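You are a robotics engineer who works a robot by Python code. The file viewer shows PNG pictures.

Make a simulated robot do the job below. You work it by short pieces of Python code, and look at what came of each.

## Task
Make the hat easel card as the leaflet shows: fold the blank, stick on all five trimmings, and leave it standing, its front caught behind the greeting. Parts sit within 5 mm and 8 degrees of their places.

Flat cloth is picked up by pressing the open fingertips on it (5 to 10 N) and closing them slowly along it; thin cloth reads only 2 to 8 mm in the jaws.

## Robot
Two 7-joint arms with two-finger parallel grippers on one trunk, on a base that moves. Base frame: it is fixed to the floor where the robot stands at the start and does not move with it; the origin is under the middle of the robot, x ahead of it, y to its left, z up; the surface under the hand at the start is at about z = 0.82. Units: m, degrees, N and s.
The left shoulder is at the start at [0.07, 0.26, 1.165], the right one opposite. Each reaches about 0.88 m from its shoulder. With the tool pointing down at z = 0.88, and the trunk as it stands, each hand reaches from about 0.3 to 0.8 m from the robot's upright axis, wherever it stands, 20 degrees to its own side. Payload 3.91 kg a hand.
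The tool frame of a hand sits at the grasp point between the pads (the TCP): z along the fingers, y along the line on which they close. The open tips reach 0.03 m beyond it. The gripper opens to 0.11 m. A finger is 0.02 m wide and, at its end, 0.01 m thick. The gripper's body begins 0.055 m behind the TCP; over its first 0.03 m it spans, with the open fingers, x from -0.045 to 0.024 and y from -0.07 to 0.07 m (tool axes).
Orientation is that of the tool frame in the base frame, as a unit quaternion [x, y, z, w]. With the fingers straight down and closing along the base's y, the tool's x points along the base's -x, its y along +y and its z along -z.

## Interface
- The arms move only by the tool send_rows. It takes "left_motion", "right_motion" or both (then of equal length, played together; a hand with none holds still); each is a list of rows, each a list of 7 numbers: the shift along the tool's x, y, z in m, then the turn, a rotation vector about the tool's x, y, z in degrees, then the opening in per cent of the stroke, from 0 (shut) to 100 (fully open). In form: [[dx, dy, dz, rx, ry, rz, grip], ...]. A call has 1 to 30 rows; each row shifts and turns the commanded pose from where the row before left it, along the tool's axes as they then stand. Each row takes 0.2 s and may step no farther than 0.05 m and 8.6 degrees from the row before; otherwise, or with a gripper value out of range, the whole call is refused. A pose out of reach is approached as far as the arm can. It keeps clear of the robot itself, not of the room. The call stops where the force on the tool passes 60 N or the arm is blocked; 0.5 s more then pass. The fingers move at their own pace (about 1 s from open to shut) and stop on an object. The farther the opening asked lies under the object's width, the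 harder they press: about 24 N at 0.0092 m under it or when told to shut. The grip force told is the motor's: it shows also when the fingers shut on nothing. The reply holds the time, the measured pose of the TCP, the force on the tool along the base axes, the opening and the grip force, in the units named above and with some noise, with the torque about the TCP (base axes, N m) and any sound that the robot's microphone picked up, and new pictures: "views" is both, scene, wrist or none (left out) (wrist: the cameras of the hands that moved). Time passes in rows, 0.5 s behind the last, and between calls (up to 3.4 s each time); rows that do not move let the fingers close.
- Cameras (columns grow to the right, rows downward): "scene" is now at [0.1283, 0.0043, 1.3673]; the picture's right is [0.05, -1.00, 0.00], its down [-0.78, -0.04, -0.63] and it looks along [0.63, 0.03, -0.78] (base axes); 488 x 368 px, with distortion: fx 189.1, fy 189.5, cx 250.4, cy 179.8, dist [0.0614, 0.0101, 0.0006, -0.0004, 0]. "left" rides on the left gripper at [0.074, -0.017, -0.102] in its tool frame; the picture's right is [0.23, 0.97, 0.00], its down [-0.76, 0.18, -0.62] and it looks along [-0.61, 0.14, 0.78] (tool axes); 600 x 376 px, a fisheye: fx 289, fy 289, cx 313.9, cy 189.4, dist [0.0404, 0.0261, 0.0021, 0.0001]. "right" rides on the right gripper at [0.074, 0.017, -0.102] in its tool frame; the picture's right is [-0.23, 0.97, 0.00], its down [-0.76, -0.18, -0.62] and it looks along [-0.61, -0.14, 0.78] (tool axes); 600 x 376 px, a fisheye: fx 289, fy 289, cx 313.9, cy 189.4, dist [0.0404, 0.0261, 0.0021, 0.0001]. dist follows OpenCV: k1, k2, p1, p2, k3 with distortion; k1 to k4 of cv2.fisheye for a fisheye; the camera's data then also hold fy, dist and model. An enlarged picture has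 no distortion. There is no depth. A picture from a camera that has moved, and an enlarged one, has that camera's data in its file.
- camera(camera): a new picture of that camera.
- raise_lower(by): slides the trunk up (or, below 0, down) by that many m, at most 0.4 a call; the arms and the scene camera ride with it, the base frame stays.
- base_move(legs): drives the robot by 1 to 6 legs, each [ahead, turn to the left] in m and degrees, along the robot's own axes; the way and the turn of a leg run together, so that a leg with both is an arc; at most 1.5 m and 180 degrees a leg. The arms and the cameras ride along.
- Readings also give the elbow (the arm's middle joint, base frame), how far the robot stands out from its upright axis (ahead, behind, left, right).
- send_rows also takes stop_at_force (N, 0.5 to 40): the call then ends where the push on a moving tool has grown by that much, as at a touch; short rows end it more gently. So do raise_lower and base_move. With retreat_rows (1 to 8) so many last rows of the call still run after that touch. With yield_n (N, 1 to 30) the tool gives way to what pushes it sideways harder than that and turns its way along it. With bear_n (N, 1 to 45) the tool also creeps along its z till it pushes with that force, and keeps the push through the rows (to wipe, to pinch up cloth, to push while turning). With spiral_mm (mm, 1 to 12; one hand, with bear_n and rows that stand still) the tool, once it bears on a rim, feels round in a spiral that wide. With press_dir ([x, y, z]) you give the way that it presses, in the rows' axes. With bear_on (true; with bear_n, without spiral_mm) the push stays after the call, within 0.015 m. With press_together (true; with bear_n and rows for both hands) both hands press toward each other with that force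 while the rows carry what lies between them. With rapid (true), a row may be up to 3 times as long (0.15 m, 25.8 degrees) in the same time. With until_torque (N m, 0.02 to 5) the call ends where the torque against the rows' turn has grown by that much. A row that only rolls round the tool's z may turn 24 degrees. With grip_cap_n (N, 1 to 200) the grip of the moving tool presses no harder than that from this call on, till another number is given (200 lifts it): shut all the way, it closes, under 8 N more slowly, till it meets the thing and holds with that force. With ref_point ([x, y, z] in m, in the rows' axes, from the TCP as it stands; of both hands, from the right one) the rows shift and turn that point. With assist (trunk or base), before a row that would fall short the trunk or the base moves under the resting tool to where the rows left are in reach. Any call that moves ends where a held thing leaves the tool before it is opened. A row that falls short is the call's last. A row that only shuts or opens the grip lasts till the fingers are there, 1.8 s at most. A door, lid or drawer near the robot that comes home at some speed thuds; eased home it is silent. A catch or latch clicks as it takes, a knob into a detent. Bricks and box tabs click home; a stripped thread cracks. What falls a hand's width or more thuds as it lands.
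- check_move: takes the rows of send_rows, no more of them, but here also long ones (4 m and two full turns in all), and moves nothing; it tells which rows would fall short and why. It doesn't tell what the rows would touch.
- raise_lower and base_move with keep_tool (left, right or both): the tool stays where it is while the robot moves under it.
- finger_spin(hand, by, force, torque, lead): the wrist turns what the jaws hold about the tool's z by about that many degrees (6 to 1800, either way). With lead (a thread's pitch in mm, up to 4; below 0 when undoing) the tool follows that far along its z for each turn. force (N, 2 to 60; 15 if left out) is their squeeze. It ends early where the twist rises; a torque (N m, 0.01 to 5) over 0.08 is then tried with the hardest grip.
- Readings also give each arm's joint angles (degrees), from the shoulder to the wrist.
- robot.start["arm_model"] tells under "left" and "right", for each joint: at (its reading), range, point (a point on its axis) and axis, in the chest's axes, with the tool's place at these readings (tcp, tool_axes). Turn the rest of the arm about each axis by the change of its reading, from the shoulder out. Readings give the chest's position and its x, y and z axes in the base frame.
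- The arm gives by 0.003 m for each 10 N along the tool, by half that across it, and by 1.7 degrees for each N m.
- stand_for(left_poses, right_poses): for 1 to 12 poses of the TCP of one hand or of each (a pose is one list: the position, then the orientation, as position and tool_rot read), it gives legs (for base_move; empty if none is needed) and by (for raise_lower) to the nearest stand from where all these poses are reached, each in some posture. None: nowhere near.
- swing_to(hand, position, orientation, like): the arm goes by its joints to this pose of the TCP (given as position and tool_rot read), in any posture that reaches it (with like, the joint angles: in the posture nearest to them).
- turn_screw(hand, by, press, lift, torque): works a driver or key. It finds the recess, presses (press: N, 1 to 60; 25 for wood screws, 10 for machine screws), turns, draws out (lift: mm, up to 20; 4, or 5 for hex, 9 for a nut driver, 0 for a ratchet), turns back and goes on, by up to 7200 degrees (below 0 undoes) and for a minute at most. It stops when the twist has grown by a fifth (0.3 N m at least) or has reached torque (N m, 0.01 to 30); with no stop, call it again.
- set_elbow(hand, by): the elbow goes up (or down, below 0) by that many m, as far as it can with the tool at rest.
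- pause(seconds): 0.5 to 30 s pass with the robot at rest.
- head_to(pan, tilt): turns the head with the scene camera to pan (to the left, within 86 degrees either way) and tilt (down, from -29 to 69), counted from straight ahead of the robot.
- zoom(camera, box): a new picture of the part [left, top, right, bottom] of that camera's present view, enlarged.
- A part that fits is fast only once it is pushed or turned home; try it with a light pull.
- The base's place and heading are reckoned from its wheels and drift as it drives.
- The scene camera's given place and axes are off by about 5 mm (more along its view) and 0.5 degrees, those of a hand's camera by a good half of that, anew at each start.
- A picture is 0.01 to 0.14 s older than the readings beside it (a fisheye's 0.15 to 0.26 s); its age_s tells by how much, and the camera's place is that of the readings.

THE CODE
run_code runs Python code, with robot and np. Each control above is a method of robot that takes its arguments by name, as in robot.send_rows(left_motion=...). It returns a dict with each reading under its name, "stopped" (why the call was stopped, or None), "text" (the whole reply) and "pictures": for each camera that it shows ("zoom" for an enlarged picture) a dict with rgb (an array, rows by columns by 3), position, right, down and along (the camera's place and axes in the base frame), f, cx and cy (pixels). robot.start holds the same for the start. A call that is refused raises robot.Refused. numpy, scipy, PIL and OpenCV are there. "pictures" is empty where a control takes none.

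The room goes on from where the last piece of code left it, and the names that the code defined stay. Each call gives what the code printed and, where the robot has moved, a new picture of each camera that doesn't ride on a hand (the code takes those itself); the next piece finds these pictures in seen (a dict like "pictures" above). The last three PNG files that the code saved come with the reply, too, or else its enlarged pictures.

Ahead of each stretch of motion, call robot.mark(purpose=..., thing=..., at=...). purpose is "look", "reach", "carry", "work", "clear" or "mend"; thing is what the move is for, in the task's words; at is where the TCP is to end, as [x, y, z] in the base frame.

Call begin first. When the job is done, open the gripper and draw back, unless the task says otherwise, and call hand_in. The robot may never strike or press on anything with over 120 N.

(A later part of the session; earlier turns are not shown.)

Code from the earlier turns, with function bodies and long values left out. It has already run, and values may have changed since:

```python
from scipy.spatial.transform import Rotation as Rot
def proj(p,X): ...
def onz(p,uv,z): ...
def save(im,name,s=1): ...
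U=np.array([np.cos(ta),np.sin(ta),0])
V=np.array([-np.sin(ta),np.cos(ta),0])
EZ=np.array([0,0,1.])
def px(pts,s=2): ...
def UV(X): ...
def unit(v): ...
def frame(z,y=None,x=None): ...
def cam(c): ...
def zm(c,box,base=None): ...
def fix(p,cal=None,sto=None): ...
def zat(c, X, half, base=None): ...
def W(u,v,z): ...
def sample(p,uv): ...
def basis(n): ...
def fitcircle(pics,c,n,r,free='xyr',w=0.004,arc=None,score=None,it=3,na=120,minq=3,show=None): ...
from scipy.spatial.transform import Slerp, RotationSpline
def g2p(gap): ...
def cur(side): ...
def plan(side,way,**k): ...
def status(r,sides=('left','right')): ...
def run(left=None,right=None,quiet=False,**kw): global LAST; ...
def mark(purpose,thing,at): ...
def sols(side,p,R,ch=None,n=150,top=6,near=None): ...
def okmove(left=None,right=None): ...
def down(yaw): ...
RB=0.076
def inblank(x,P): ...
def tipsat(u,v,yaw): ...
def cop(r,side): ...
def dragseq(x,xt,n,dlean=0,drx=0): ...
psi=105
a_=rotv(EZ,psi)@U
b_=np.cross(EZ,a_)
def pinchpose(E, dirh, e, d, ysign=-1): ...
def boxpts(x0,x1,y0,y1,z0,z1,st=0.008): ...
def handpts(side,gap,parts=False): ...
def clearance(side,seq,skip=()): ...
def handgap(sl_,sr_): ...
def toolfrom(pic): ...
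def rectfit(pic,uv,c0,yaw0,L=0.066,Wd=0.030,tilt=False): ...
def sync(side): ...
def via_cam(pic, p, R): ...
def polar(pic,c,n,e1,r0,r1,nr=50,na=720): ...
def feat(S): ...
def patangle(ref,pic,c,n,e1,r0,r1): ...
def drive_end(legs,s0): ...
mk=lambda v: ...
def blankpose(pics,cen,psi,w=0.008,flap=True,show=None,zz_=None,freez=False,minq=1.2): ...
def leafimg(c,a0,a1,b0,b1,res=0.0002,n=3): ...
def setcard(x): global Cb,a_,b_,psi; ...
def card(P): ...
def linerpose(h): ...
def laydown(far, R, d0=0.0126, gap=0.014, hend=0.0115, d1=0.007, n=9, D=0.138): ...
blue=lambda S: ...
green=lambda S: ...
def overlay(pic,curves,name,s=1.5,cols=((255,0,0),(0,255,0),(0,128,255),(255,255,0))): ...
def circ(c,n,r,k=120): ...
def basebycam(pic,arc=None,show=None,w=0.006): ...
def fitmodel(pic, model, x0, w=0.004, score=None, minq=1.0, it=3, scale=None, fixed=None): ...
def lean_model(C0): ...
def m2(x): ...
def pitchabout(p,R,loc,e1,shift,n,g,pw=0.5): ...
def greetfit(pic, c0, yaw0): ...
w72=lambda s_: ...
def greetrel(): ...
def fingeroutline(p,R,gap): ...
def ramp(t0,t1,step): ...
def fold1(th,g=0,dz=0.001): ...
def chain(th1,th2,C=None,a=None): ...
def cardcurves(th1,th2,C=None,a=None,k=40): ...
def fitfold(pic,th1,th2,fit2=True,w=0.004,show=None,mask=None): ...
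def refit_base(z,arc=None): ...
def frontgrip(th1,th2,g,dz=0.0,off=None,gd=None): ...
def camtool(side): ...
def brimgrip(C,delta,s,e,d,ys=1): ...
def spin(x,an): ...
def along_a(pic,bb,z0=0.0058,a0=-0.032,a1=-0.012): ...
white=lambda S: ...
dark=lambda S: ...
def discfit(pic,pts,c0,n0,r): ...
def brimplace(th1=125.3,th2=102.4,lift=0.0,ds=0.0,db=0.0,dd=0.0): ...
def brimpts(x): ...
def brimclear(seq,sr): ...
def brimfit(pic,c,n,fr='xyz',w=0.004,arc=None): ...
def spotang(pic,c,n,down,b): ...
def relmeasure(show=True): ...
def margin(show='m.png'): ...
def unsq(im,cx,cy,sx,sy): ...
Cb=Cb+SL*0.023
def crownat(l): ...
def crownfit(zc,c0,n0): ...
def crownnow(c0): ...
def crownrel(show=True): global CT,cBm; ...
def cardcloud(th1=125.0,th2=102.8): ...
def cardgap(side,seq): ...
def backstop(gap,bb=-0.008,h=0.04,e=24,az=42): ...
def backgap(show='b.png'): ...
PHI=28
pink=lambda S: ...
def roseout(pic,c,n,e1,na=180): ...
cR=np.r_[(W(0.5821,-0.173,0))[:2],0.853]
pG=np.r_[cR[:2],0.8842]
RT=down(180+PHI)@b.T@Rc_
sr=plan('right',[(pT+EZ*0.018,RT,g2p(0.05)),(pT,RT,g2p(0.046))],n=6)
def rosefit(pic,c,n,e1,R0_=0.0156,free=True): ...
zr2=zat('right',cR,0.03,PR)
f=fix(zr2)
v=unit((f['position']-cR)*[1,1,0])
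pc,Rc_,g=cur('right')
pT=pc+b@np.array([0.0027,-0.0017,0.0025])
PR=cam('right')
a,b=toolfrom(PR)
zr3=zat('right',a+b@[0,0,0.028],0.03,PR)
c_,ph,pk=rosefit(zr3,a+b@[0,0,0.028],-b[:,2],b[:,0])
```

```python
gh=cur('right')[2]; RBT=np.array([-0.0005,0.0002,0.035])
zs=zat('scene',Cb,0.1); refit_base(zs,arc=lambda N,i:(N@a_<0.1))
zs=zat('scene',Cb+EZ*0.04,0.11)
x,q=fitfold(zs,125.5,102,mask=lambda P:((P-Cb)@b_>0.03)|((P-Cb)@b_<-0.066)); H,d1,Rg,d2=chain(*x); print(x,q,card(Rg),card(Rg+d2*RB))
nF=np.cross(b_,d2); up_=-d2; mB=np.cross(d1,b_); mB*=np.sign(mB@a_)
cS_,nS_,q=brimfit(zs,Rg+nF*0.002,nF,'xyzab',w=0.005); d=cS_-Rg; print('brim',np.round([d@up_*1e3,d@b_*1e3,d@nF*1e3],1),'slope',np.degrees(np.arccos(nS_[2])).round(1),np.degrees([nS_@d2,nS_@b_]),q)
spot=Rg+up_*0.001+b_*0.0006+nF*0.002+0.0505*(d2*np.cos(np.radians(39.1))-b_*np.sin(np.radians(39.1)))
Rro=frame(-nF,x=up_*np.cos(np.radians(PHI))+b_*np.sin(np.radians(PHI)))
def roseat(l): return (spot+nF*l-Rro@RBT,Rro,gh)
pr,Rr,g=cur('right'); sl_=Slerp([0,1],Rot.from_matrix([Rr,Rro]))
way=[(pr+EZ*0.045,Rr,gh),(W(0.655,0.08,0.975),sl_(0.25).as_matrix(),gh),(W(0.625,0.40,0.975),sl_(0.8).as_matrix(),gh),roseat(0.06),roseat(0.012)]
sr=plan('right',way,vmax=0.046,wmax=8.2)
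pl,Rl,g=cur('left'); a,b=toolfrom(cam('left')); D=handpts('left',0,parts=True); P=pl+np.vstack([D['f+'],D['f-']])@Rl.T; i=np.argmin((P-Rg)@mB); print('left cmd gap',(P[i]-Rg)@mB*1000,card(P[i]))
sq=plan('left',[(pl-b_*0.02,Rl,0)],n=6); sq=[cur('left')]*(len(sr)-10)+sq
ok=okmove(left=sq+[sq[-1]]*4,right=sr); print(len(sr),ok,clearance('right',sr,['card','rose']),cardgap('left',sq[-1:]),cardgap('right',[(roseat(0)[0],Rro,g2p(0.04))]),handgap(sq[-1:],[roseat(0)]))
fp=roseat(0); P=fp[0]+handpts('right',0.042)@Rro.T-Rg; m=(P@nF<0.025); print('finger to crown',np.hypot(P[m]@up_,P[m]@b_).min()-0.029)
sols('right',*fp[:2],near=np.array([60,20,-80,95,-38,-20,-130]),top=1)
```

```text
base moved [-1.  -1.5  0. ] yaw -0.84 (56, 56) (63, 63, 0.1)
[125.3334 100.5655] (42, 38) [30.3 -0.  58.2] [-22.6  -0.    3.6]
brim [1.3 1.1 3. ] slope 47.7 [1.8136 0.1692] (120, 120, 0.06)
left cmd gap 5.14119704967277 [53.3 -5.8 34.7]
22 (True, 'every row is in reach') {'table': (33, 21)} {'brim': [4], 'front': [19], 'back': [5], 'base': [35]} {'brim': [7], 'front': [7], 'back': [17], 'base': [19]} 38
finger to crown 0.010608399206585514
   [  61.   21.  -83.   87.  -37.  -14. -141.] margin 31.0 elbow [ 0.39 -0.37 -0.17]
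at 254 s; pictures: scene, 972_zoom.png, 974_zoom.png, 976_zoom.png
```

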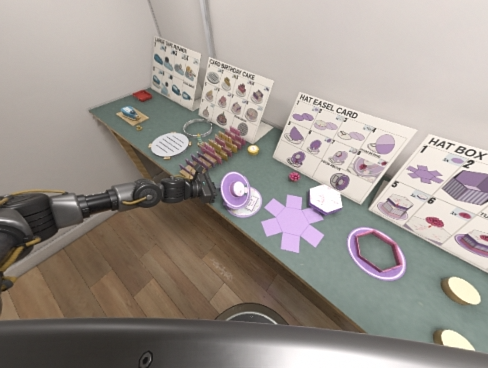

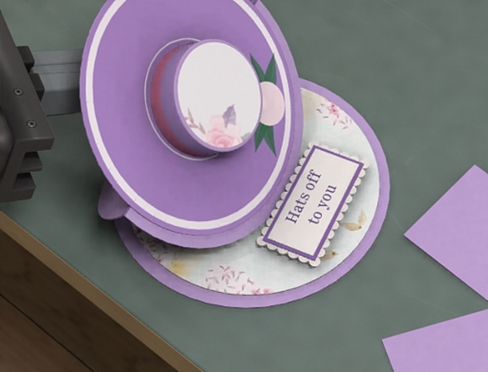

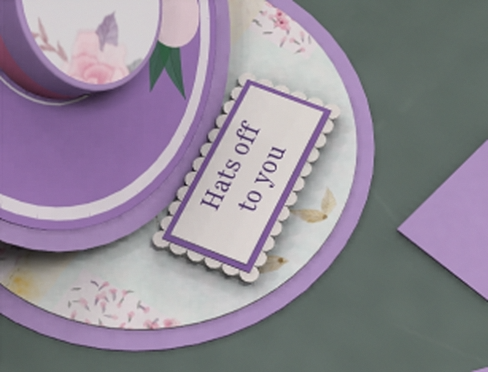

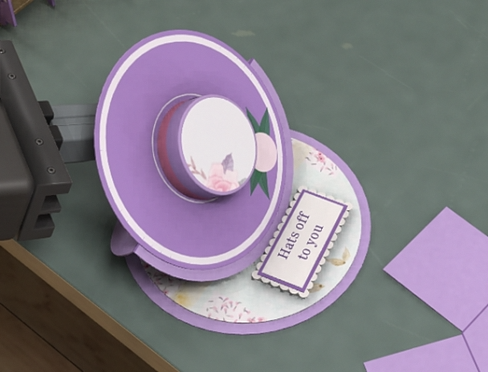

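```python
H,d1,Rg,d2=chain(125.4,102.3); nF=np.cross(b_,d2); up_=-d2; mB=np.cross(d1,b_); mB*=np.sign(mB@a_)
spot=Rg+up_*0.001+b_*0.0006+nF*0.002+0.0505*(d2*np.cos(np.radians(39.1))-b_*np.sin(np.radians(39.1)))
Rro=frame(-nF,x=up_*np.cos(np.radians(PHI))+b_*np.sin(np.radians(PHI)))
for az in (42,52,60,68):
    for e,h in ((24,0.04),(24,0.032)):
        bk=backstop(0.002,bb=-0.03,h=h,e=e,az=az); print(az,e,h,{k:v[0] for k,v in cardgap('left',[bk]).items()},clearance('left',[bk],['card']),card(bk[0]))
print(card(cur('left')[0]))
```

```text
42 24 0.04 {'brim': 2, 'front': 17, 'back': 2, 'base': 34} {'table': (20, 0), 'rack': (25, 0)} [ 74.7 -19.   55.4]
42 24 0.032 {'brim': 1, 'front': 24, 'back': 3, 'base': 27} {'table': (13, 0), 'rack': (21, 0)} [ 79.4 -19.   48.9]
52 24 0.04 {'brim': 6, 'front': 16, 'back': 2, 'base': 34} {'table': (20, 0), 'rack': (6, 0)} [ 76.3 -23.3  55.4]
52 24 0.032 {'brim': 11, 'front': 23, 'back': 3, 'base': 27} {'table': (13, 0), 'rack': (0, 0)} [ 80.9 -23.3  48.9]
60 24 0.04 {'brim': 14, 'front': 15, 'back': 2, 'base': 34} {'table': (20, 0), 'rack': (2, 0)} [ 77.  -27.   55.4]
60 24 0.032 {'brim': 20, 'front': 22, 'back': 3, 'base': 27} {'table': (13, 0), 'rack': (0, 0)} [ 81.6 -27.   48.9]
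68 24 0.04 {'brim': 14, 'front': 15, 'back': 2, 'base': 34} {'table': (20, 0), 'rack': (0, 0)} [ 77.1 -30.7  55.4]
68 24 0.032 {'brim': 22, 'front': 22, 'back': 3, 'base': 27} {'table': (13, 0), 'rack': (0, 0)} [ 81.8 -30.7  48.9]
[77.2  5.6 56.4]
at 254 s; pictures: none, as the robot has not moved
```

```python
way=[(pr+EZ*0.045,Rr,gh),(W(0.655,0.08,0.975),sl_(0.25).as_matrix(),gh),(W(0.625,0.40,0.975),sl_(0.8).as_matrix(),gh),roseat(0.06),roseat(0.012)]
sr=plan('right',way,vmax=0.046,wmax=8.2); sr+=[sr[-1]]*2
pL=pl-b_*0.008-mB*0.004; sq=[cur('left')]*(len(sr)-9)+plan('left',[(pL,Rl,0)],n=5)+[(pL,Rl,0)]*4
ok=okmove(left=sq,right=sr); cg=cardgap('left',sq[-1:]); print(ok,cg,clearance('left',sq[-1:],['card']))
if ok[0] and cg['brim'][0]>=8:
    mark('carry','rose',roseat(0)[0])
    r=run(left=sq,right=sr)
    PR=cam('right'); save(PR['rgb'],'b.png',2); save(zat('scene',spot+nF*0.015,0.06)['rgb'],'a.png',2); save(cam('left')['rgb'],'c.png',2)
```

```text
(True, 'every row is in reach') {'brim': [9], 'front': [17], 'back': [1], 'base': [32]} {'table': (18, 0), 'rack': (38, 0)}
left uvz [0.5015 0.7125 0.8752] err mm [1.8 1.2 1.4] deg 0.26 F [-0.04, -0.11, 0.12] T [-0.01, 0.0, 0.01] gap 0.0001 18.9 q [52.4, 42.1, -86.4, 91.8, -7.0, 4.4, -122.8]
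right uvz [0.5567 0.6154 0.8831] err mm [ 1.5 -1.5  0.2] deg 0.31 F [0.05, 0.21, -0.09] T [-0.02, 0.01, -0.01] gap 0.0285 14.1 q [60.5, 23.2, -82.1, 89.5, -36.0, -13.9, -142.0]
t 259.2 stopped None chest z 1.2628 ["left joints allow a turn about the tool's z of: [60.0, -330.0]", "right joints allow a turn about the tool's z of: [350.0, -60.0]"]
at 259 s; pictures: scene, b.png, a.png, c.png
```

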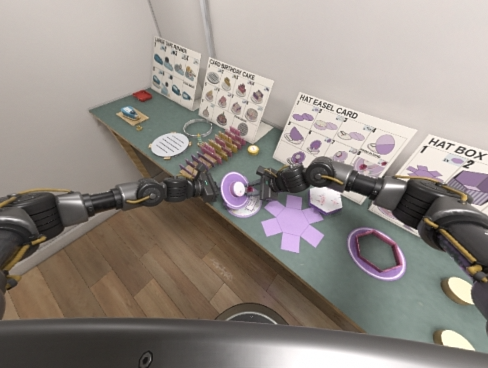

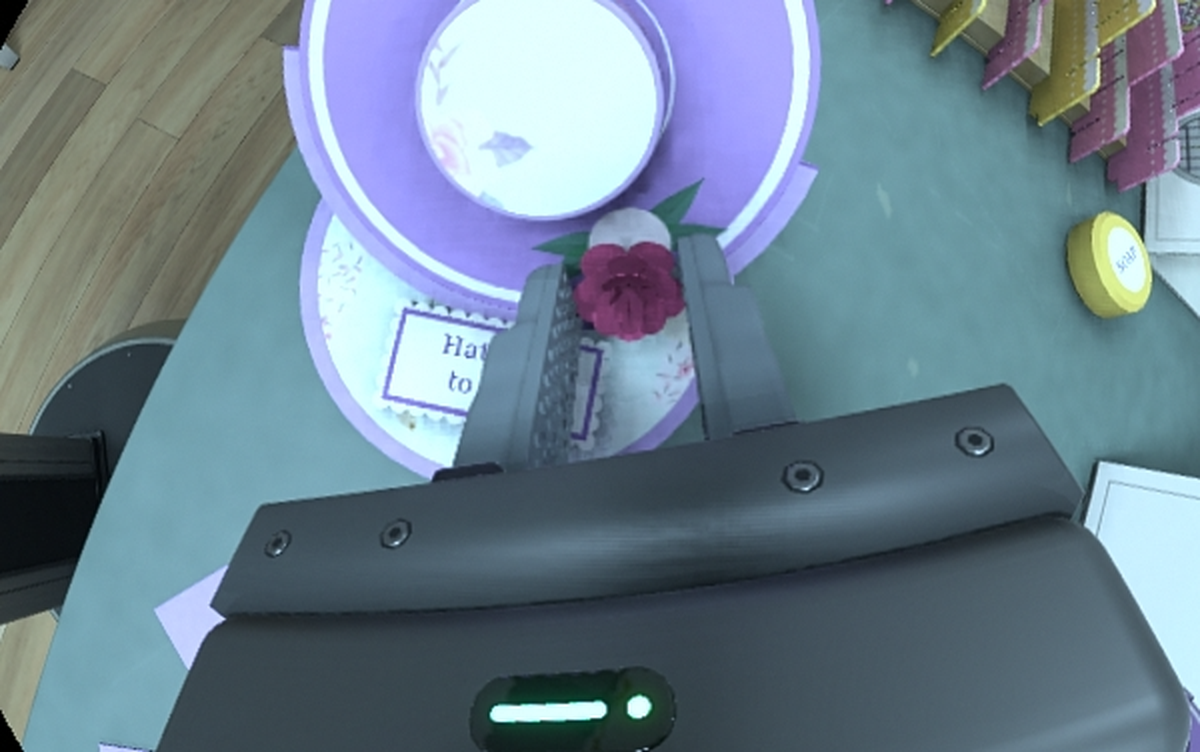

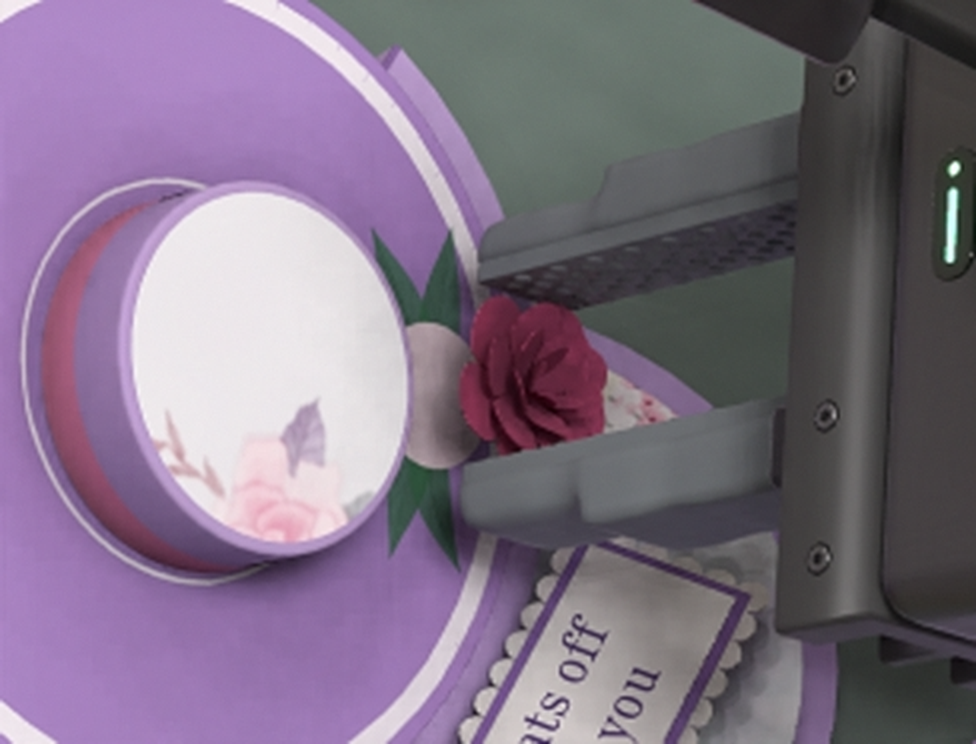

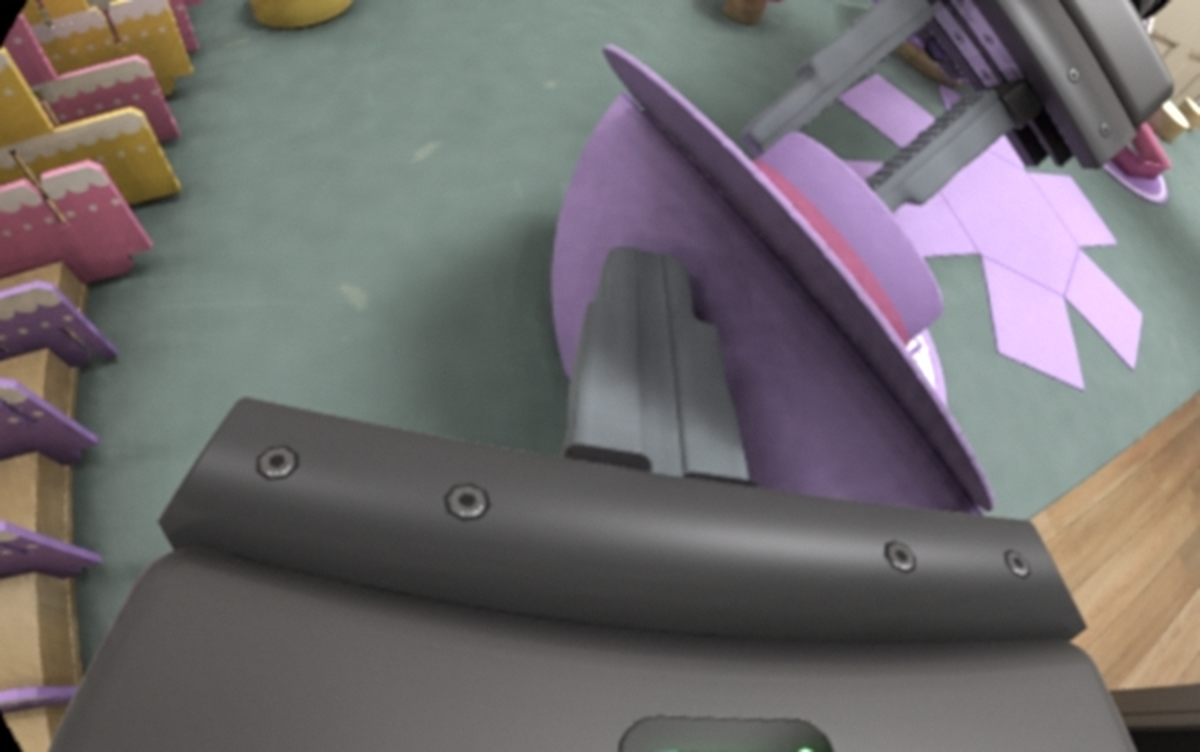

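```python
RT_=np.array([-0.001,0.0004,0.0278]); cBm=Rg+nF*0.003
def roserel(show=True):
    global cBm,RT_
    PR=cam('right'); a,b=toolfrom(PR); zb_=zat('right',cBm+d2*0.015-b_*0.01,0.085,PR); zr=zat('right',a+b@[0.008,0,0.033],0.035,PR)
    c,n,q=brimfit(zb_,cBm,nF,'xyz',w=0.005); c,n,q=brimfit(zb_,c,n,'xyzab',w=0.002); cBm=c
    u_=unit(up_-n*(up_@n)); bb=np.cross(n,u_)*np.sign(np.cross(n,u_)@b_)
    sp=c+0.0505*(-u_*np.cos(np.radians(39.1))-bb*np.sin(np.radians(39.1))); rr=unit(c-sp)
    sp2,_,_,q3=fitcircle([zr],sp,n,0.0121,'xy',w=0.002,score=white,arc=lambda N,i:N@rr>0.45)
    cr,ph,pk=rosefit(zr,a+b@RT_,-b[:,2],u_,free=False); d=cr-sp; d_=cr-sp2
    print('petal ring rel. spot up,b,n',np.round([d@u_*1e3,d@bb*1e3,d@n*1e3],1),'(by the spot itself',np.round([d_@u_*1e3,d_@bb*1e3],1),q3,') phase',round(ph,1),(pk*1000).round(1),'in tool',((cr-a)@b*1000).round(1),'tilt',np.degrees([-b[:,2]@u_,-b[:,2]@bb]).round(1),'brim',card(c),q)
    if show: overlay(zr,[circ(sp,n,0.0121),circ(cr,n,0.0156)],'a.png',1.5)
    return d@u_,d@bb,d@n,n,-b[:,2]
e_=roserel(); gp=backgap()
zs=zat('scene',spot+nF*0.015,0.06); zs2=zat('scene',cBm,0.09); cS_,_,q=brimfit(zs2,Rg+nF*0.002,nF,'xyz',w=0.004); spS=cS_+0.0505*(d2*np.cos(np.radians(39.1))-b_*np.sin(np.radians(39.1)))
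pred=spS+up_*e_[0]+b_*e_[1]+nF*e_[2]; overlay(zs,[circ(spS,nF,0.0121),circ(pred,nF,0.0156)],'c.png',2)
```

```text
petal ring rel. spot up,b,n [-3.9 -0.9 19.7] (by the spot itself [-3.5 -0.9] (42, 42, 0.03) ) phase -18.7 [15.6 15.8 15.  16.  15.2] in tool [-0.9  0.4 27.8] tilt [-0.  -0.4] brim [30.5  0.2 61.2] (73, 71, 0.03)
panel shift [ 3.4 -3.2  1.4] 24 gap 0.4 touch at [ 51.9 -18.7  34.2]
at 259 s; pictures: a.png, b.png, c.png
```

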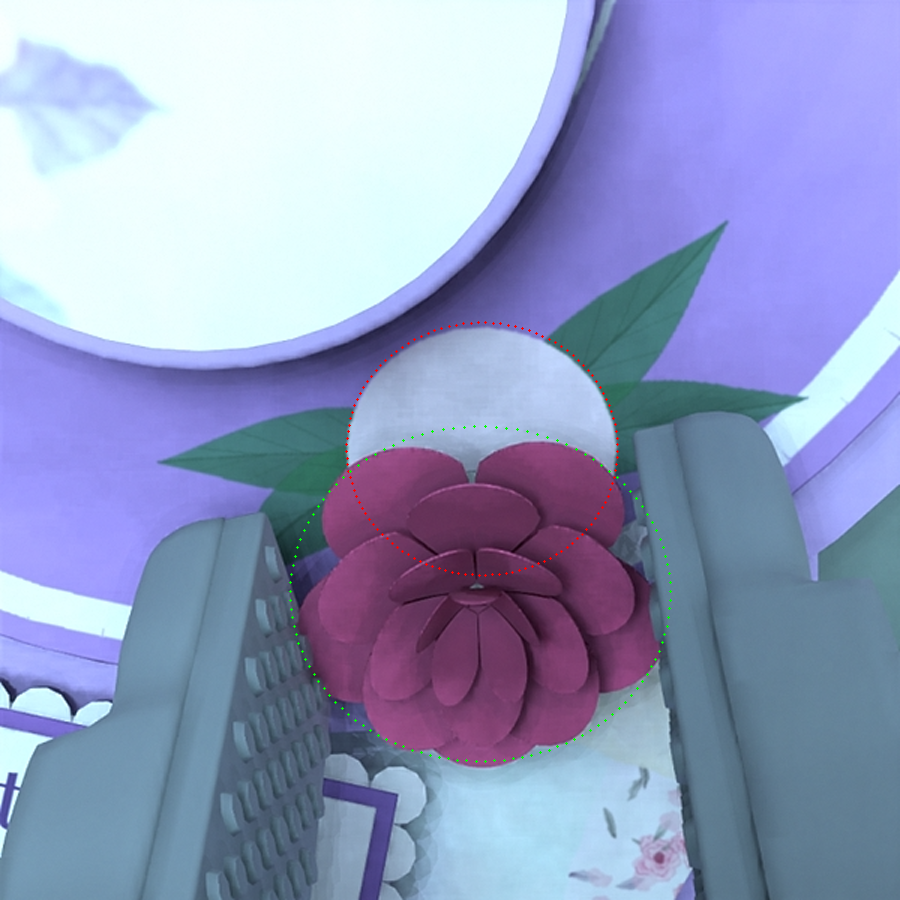

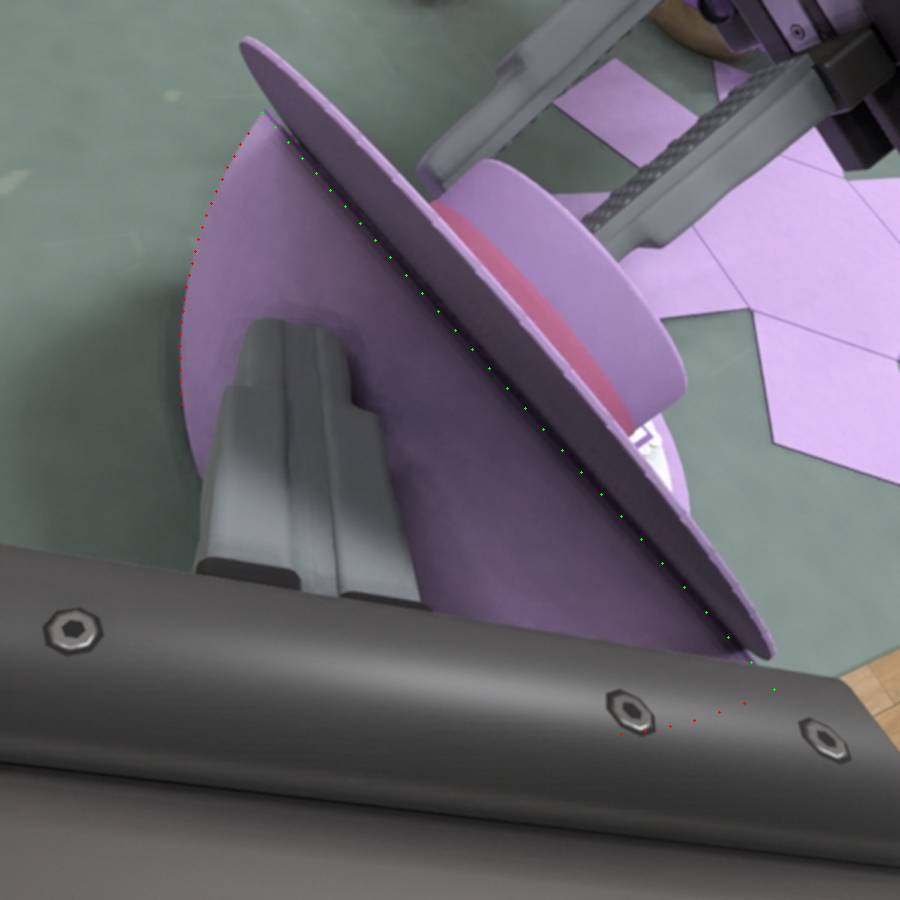

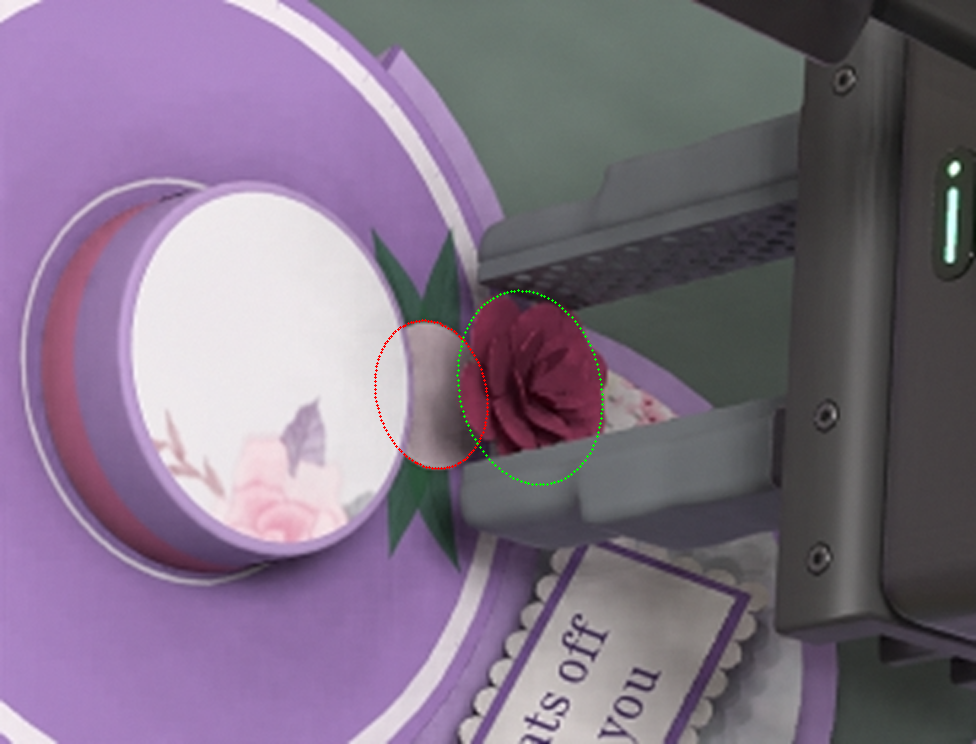

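```python
sync('right'); pc,Rc_,g=cur('right'); p1=pc+up_*0.0042+b_*0.0006-nF*0.0102
sr=plan('right',[(p1+nF*0.004-up_*0.0004,Rc_,g),(p1,Rc_,g)],n=5)
mark('carry','rose',p1-nF*0.003)
r=run(right=sr+[sr[-1]]*2,stop_at_force=3)
e_=roserel()
```

```text
right uvz [0.5529 0.6244 0.8792] err mm [-0.8 -0.7 -0.1] deg 0.0 F [0.08, -0.2, -0.21] T [0.01, 0.01, 0.0] gap 0.0285 14.2 q [60.4, 21.7, -82.4, 88.1, -35.7, -14.1, -142.3]
t 260.8 stopped None chest z 1.2628 ["right joints allow a turn about the tool's z of: [350.0, -60.0]"]
petal ring rel. spot up,b,n [ 0.8  0.2 10.8] (by the spot itself [1.2 0.1] (30, 26, 0.06) ) phase -18.9 [15.6 15.8 15.  16.1 15.3] in tool [-1.   0.4 27.8] tilt [ 0.  -0.3] brim [29.2  2.2 61. ] (76, 74, 0.04)
at 261 s; pictures: scene, a.png
```

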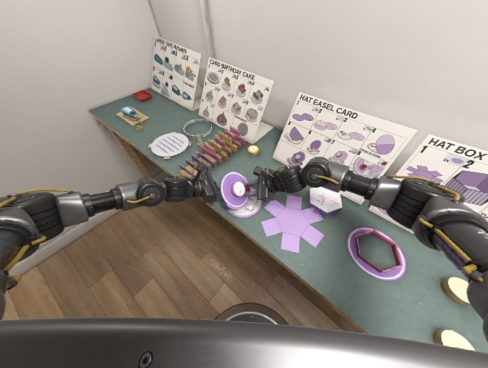

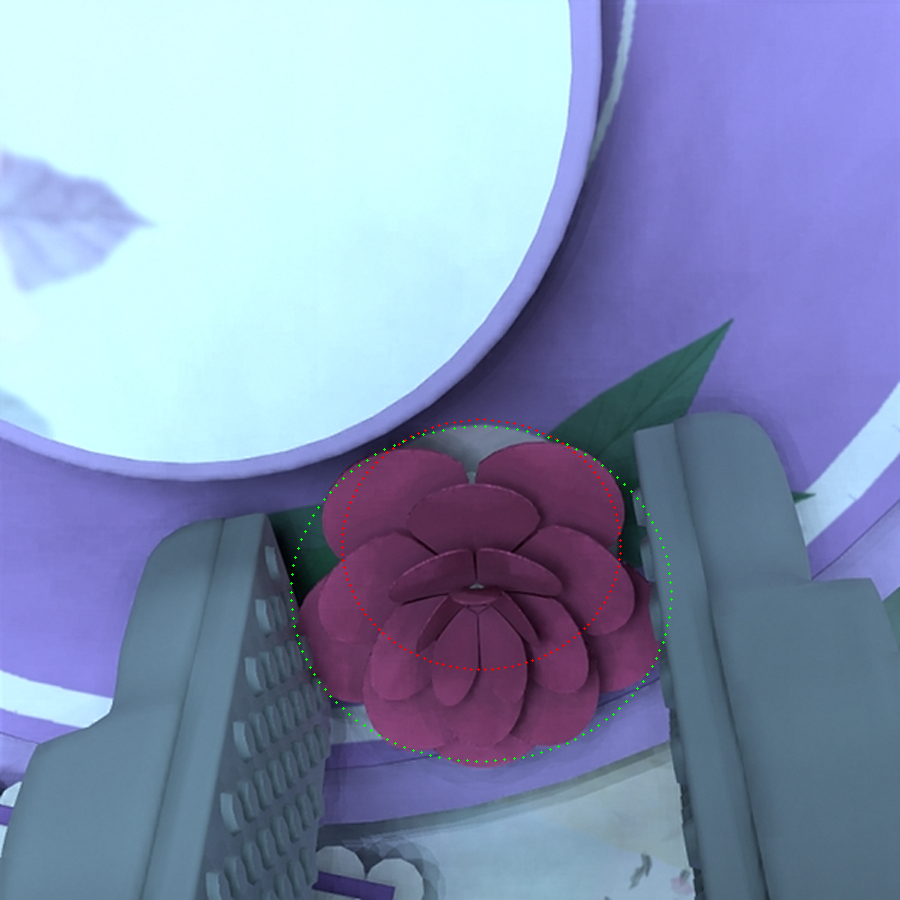

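```python
sync('right'); pc,Rc_,g=cur('right'); p1=pc-nF*0.003-up_*0.0004-b_*0.0002
mark('work','rose: press on',pc-nF*0.006)
r=run(right=[((pc+p1)/2,Rc_,g)]+[(p1,Rc_,g)]*17,bear_n=12,grip_cap_n=19); status(r,['left'])
F=np.array(r['right_mean force']); print('F n',F@nF,'up',F@up_,'b',F@b_,'now',np.array(r['right_force'])@nF)
cBm=cBm-nF*0.003+up_*0.002; e0=roserel(); save(zat('scene',spot+nF*0.008,0.05)['rgb'],'b.png',2); save(zat('scene',cBm,0.12)['rgb'],'c.png',2)
```

```text
right uvz [0.5503 0.6344 0.8716] err mm [-0.2  8.3 -5.3] deg 0.81 F [-0.44, -5.2, 9.33] T [0.12, -0.02, -0.01] gap 0.0285 17.9 q [59.8, 20.0, -82.6, 85.2, -34.1, -13.3, -143.8]
t 264.6 stopped None chest z 1.2617 ["right joints allow a turn about the tool's z of: [330.0, -60.0]"]
left uvz [0.5005 0.7135 0.8752] err mm [1.1 2.4 1.4] deg 0.37 F [0.01, 3.47, 0.88] T [0.08, -0.01, 0.02] gap 0.0001 19.2 q [52.5, 42.3, -86.3, 91.9, -6.9, 4.3, -122.9]
t 264.6 stopped None chest z 1.2617 ["right joints allow a turn about the tool's z of: [330.0, -60.0]"]
F n 10.121095696358186 up 3.404908153562495 b 0.5025160405035792 now 11.421581737721409
petal ring rel. spot up,b,n [ -3.2  -5.1 -13.2] (by the spot itself [-2.6 -3.8] (26, 14, 0.39) ) phase -17.3 [15.4 15.4 15.1 15.6 15. ] in tool [-1.1  0.5 27.8] tilt [ -5.2 -10.7] brim [35.8  5.7 69.1] (62, 45, 0.27)
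at 265 s; pictures: scene, a.png, b.png, c.png
```

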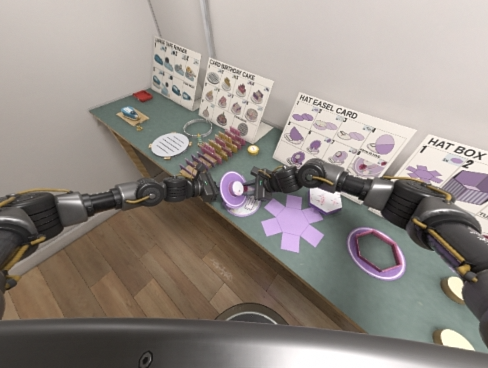

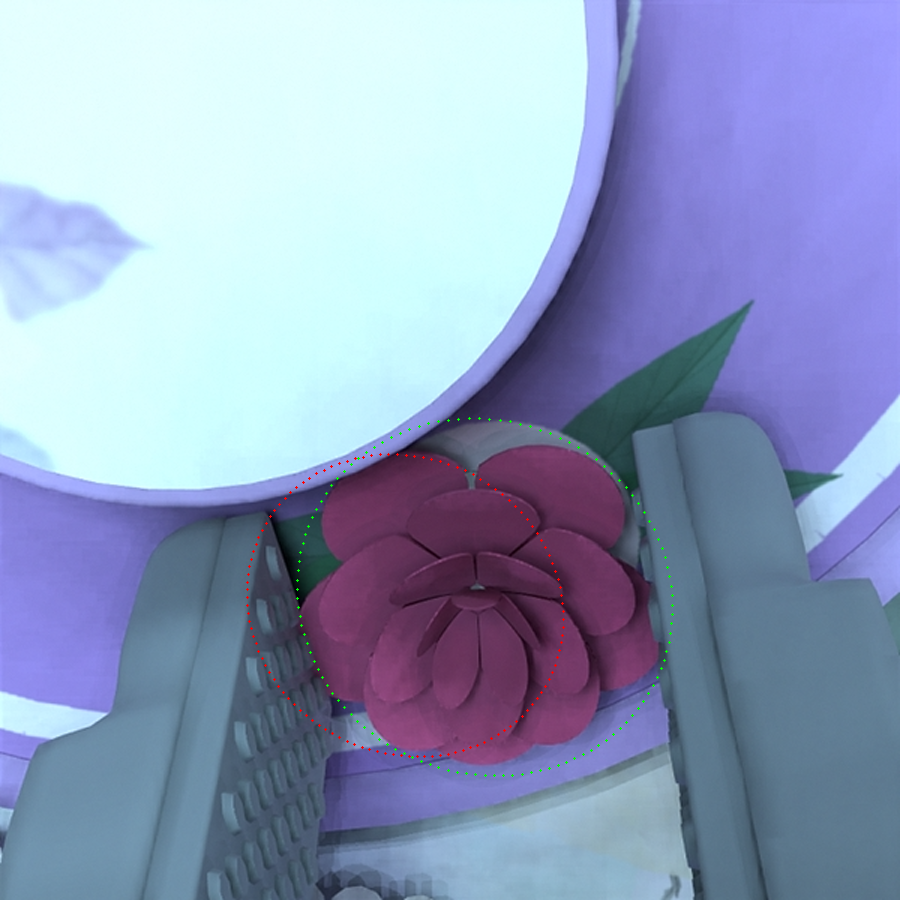

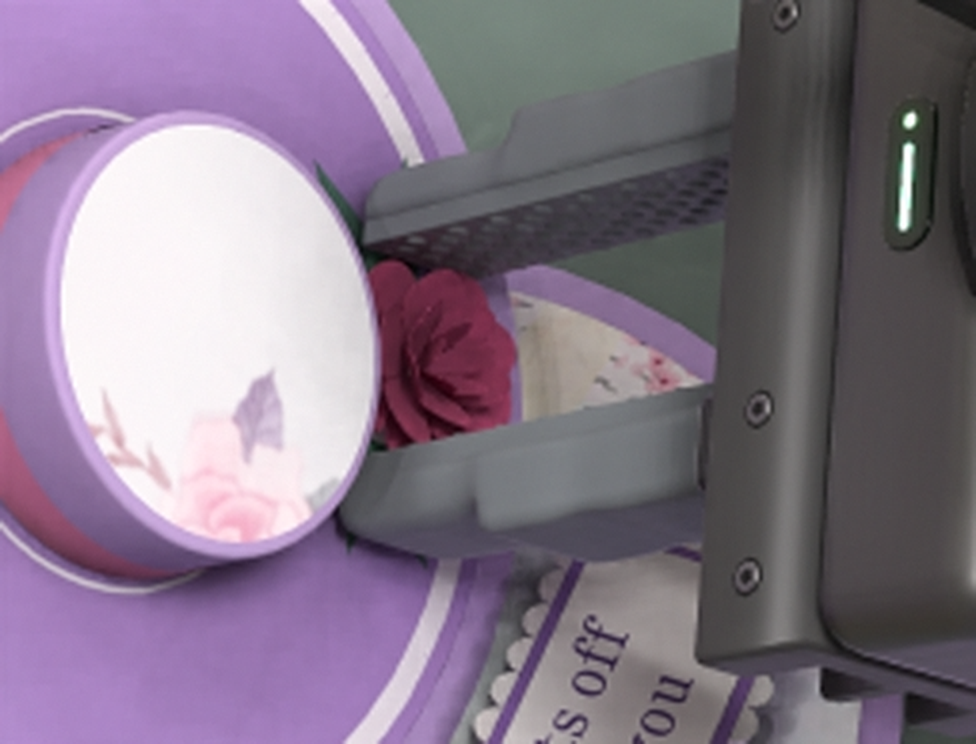

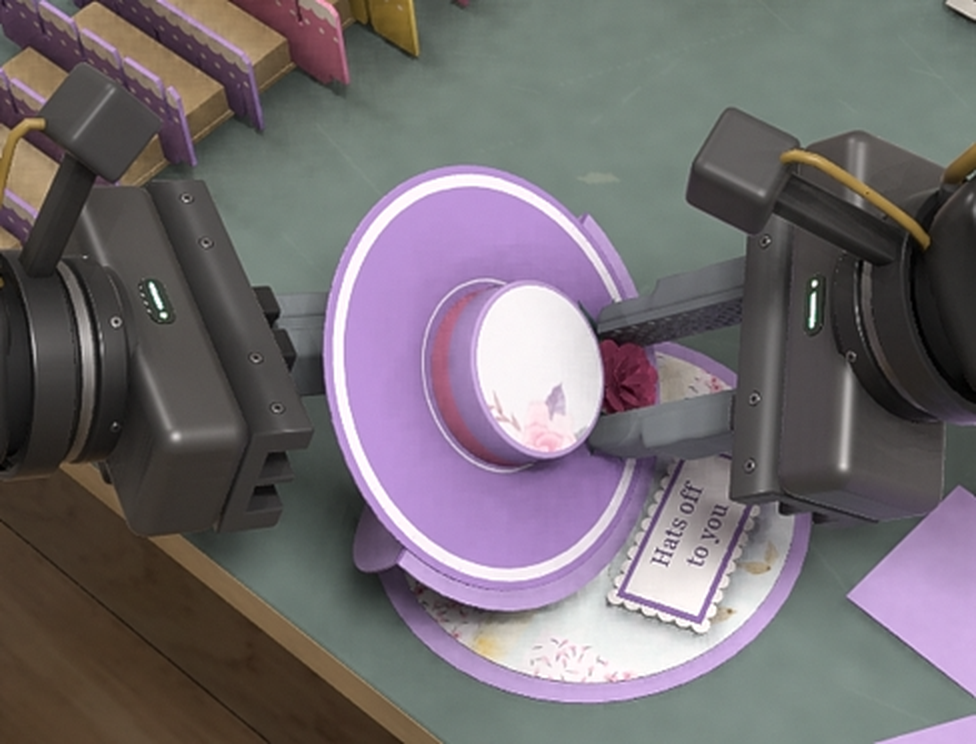

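```python
def cardupdate():
    global H,d1,Rg,d2,nF,up_,mB,cS_
    zs2=zat('scene',Rg,0.1); c,n,q=brimfit(zs2,Rg+nF*0.002,nF,'xyzab',w=0.006); c,n,q=brimfit(zs2,c,n,'xyzab',w=0.002)
    yaw=np.degrees(np.arctan2(-n@V,-n@U)); sl=np.degrees(np.arccos(n[2])); print('brim',card(c),'yaw',round(yaw,1),'(was',round(psi,1),') slope',round(sl,1),q); return c,n,yaw,sl
c,n,yaw,slope=cardupdate()
zs=zat('scene',Cb,0.1); cB,_,_,qb=fitcircle([zs],Cb,EZ,RB,'xy',w=0.006,score=blue,minq=1.2,arc=lambda N,i:(N@b_>0.2)&(N@a_<0.3)); print('base',card(cB),qb)
setcard([*UV(cB)[:2],yaw,Cb[2]]); H,d1,Rg,d2=chain(125.4,102.3); nF=n; up_=unit(EZ-n*n[2]); d2=-up_; mB=np.cross(d1,b_); mB*=np.sign(mB@a_)
cBm=c+a_*0.001+EZ*0.001; e0=roserel()
```

```text
brim [25.  10.8 77.9] yaw 106.6 (was 105.1 ) slope 46.0 (79, 58, 0.26)
base [ 5.2 -1.   0. ] (32, 32, 0.07)
petal ring rel. spot up,b,n [ -2.8  -8.3 -14.1] (by the spot itself [-1.3 -7. ] (30, 16, 0.47) ) phase -18.8 [15.4 15.4 15.1 15.6 14.9] in tool [-1.1  0.4 27.8] tilt [4.  4.5] brim [15.3  7.6 78.7] (47, 27, 0.42)
at 265 s; pictures: a.png
```

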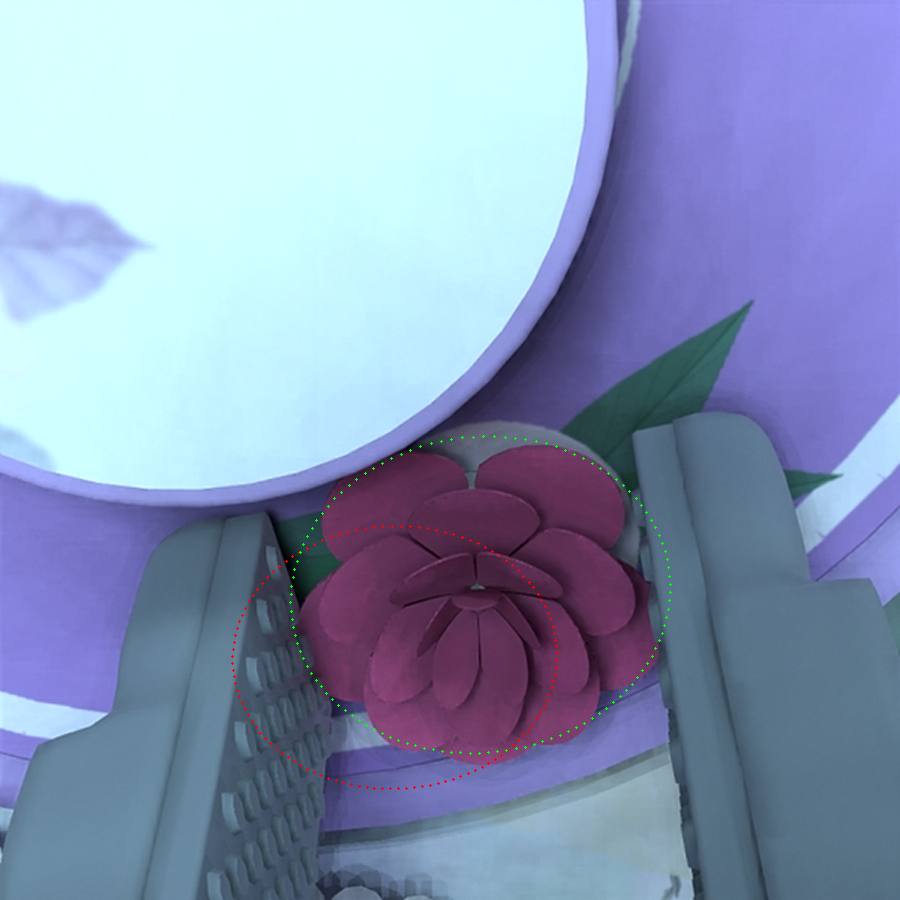

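```python
def brimfind(pic,c,n,rng_=0.009):
    f=fix(pic); e1,e2=basis(n); an=np.linspace(0,2*np.pi,90,endpoint=False); N=np.cos(an)[:,None]*e1+np.sin(an)[:,None]*e2; best=None; Hh,Ww=pic['rgb'].shape[:2]
    for dn in (-0.006,-0.003,0,0.003,0.006):
        g=np.mgrid[-rng_:rng_+1e-6:0.001,-rng_:rng_+1e-6:0.001].reshape(2,-1).T; C=c+g[:,:1]*e1+g[:,1:]*e2+n*dn
        S=[sample(pic,proj(f,C[:,None]+r_*N[None]))[...,1] for r_ in (0.061,0.0648,0.0686)]; sc=np.clip(np.minimum(S[1]-S[0],S[1]-S[2]),0,40).mean(1); i=sc.argmax()
        if best is None or sc[i]>best[0]: best=(sc[i],C[i])
    c,n,q=brimfit(pic,best[1],n,'xyz',w=0.002); c,n,q=brimfit(pic,c,n,'xyzab',w=0.002); return c,n,q
setcard([*UV(cB)[:2],106.6,Cb[2]]); H,d1,Rg,d2=chain(125.4,102.3); nF=np.cross(b_,d2)
def cardupdate():
    global H,d1,Rg,d2,nF,up_,mB,cBm
    zs2=zat('scene',Rg,0.1); c,n,q=brimfind(zs2,Rg+nF*0.002,nF); yaw=np.degrees(np.arctan2(-n@V,-n@U)); sl=np.degrees(np.arccos(n[2]))
    zs=zat('scene',Cb,0.1); cB,_,_,qb=fitcircle([zs],Cb,EZ,RB,'xy',w=0.006,score=blue,minq=1.2,arc=lambda N,i:(N@b_>0.2)&(N@a_<0.3)); print('base moved',card(cB),qb)
    setcard([*UV(cB)[:2],yaw,Cb[2]]); H,d1,Rg,_=chain(125.4,102.3); nF=n; up_=unit(EZ-n*n[2]); d2=-up_; mB=np.cross(d1,b_); mB*=np.sign(mB@a_)
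    print('brim',card(c),'yaw',round(yaw,1),'slope',round(sl,1),q)
    cBm,_,q=brimfind(zat('right',c+d2*0.015-b_*0.01,0.085),c,n); print('by right',card(cBm),q)
cardupdate(); e0=roserel()
```

```text
base moved [-0.  -0.1  0. ] (32, 32, 0.09)
brim [30.2  1.1 61.7] yaw 108.2 slope 50.5 (105, 103, 0.06)
by right [32.6 -0.8 63.3] (75, 74, 0.05)
petal ring rel. spot up,b,n [-2.1  1.2  6.1] (by the spot itself [-1.6  1.3] (28, 26, 0.05) ) phase -20.2 [15.4 15.3 15.1 15.6 15. ] in tool [-1.1  0.4 27.8] tilt [2.2 2.3] brim [32.6 -0.7 63.3] (74, 73, 0.04)
at 265 s; pictures: a.png
```

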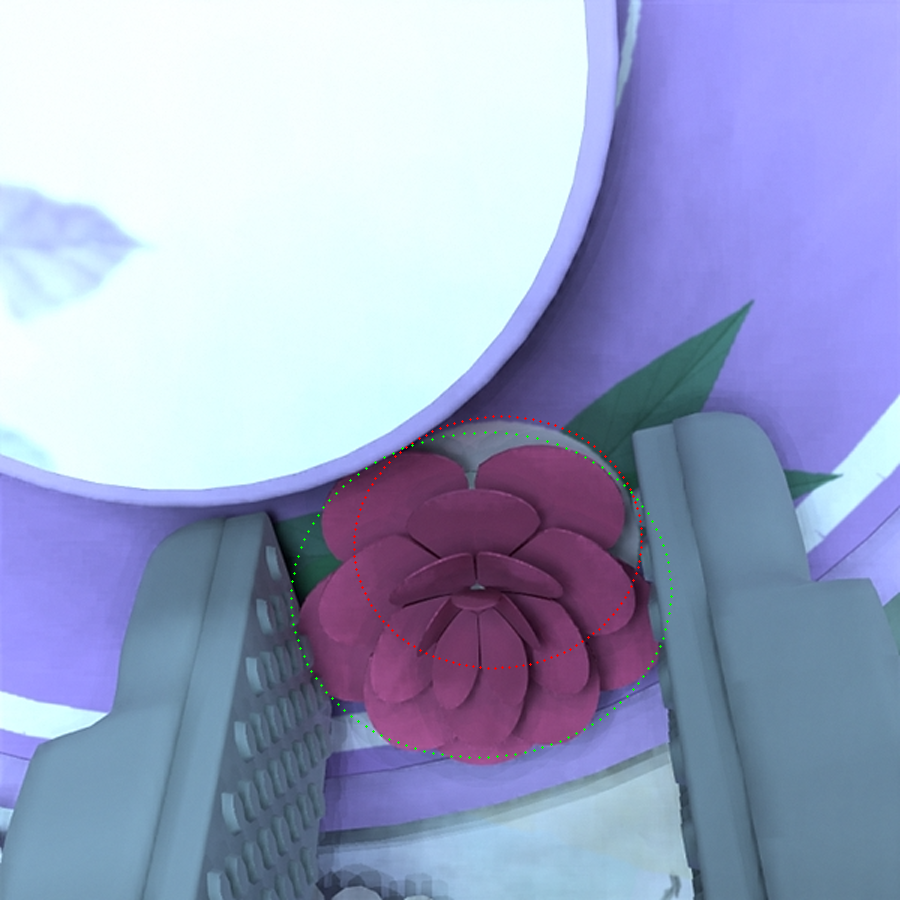

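```python
pl=cam('left'); pr=cam('right'); ps=cam('scene')
save(pl['rgb'],'l.png',1.5); save(pr['rgb'],'r.png',1.5)
z=zat('scene',cBm,45)
save(z['rgb'],'s.png',1)
```

```text
at 265 s; pictures: l.png, r.png, s.png
```

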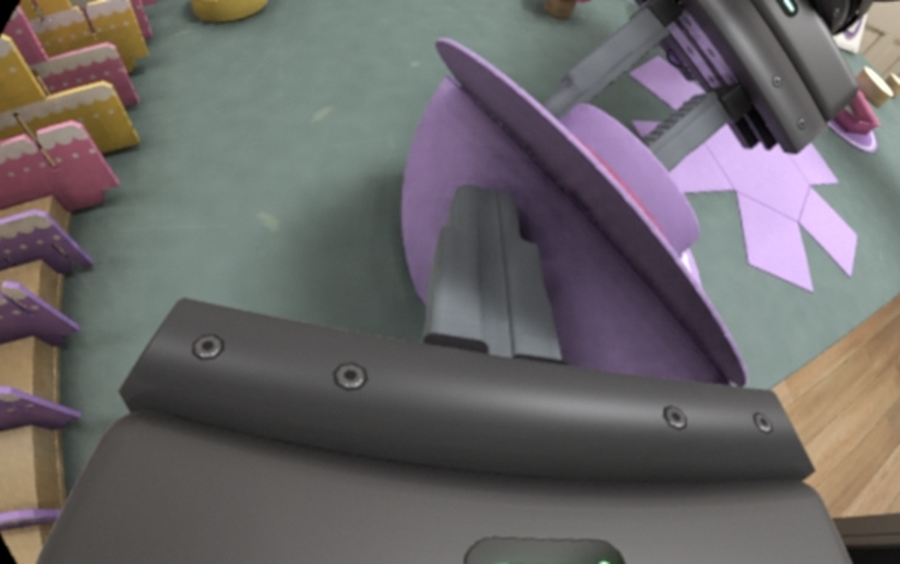

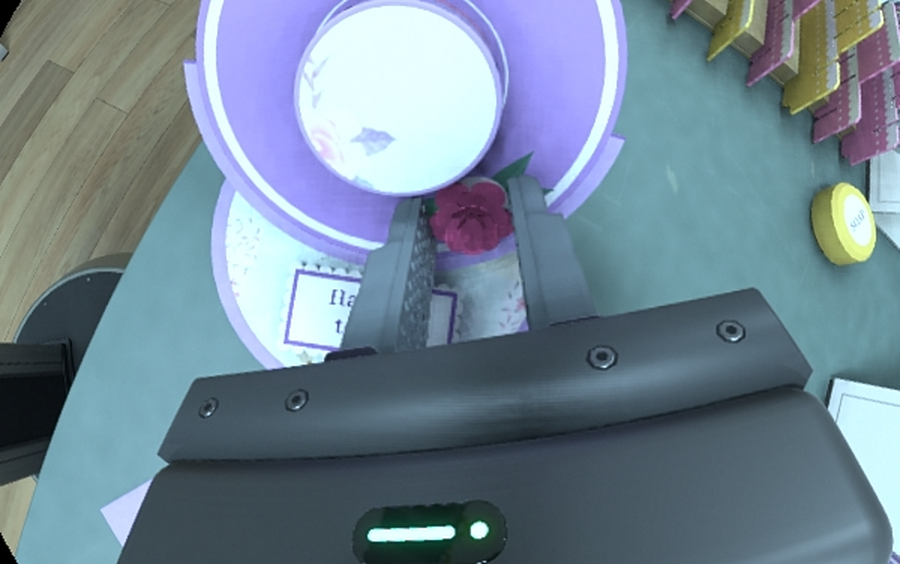

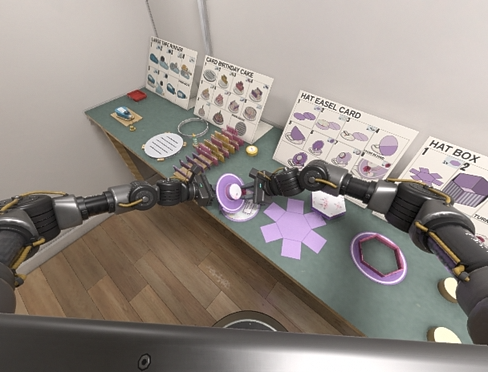

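```python
z=zat('scene',cBm-EZ*0.02,0.12); save(z['rgb'],'s.png',1.3)
z2=zat('right',Cb-a_*0.02,0.06); save(z2['rgb'],'r.png',1.3)
print(roserel())
```

```text
petal ring rel. spot up,b,n [-2.1  1.2  6.1] (by the spot itself [-1.6  1.3] (28, 25, 0.06) ) phase -20.2 [15.4 15.3 15.1 15.6 15. ] in tool [-1.1  0.4 27.8] tilt [2.2 2.3] brim [32.6 -0.7 63.3] (74, 73, 0.04)
(np.float64(-0.0020607841170253035), np.float64(0.0011739348563027424), np.float64(0.006107577228907115), array([ 0.0478, -0.7693,  0.6371]), array([ 0.0052, -0.746 ,  0.666 ]))
at 265 s; pictures: s.png, r.png, a.png
```

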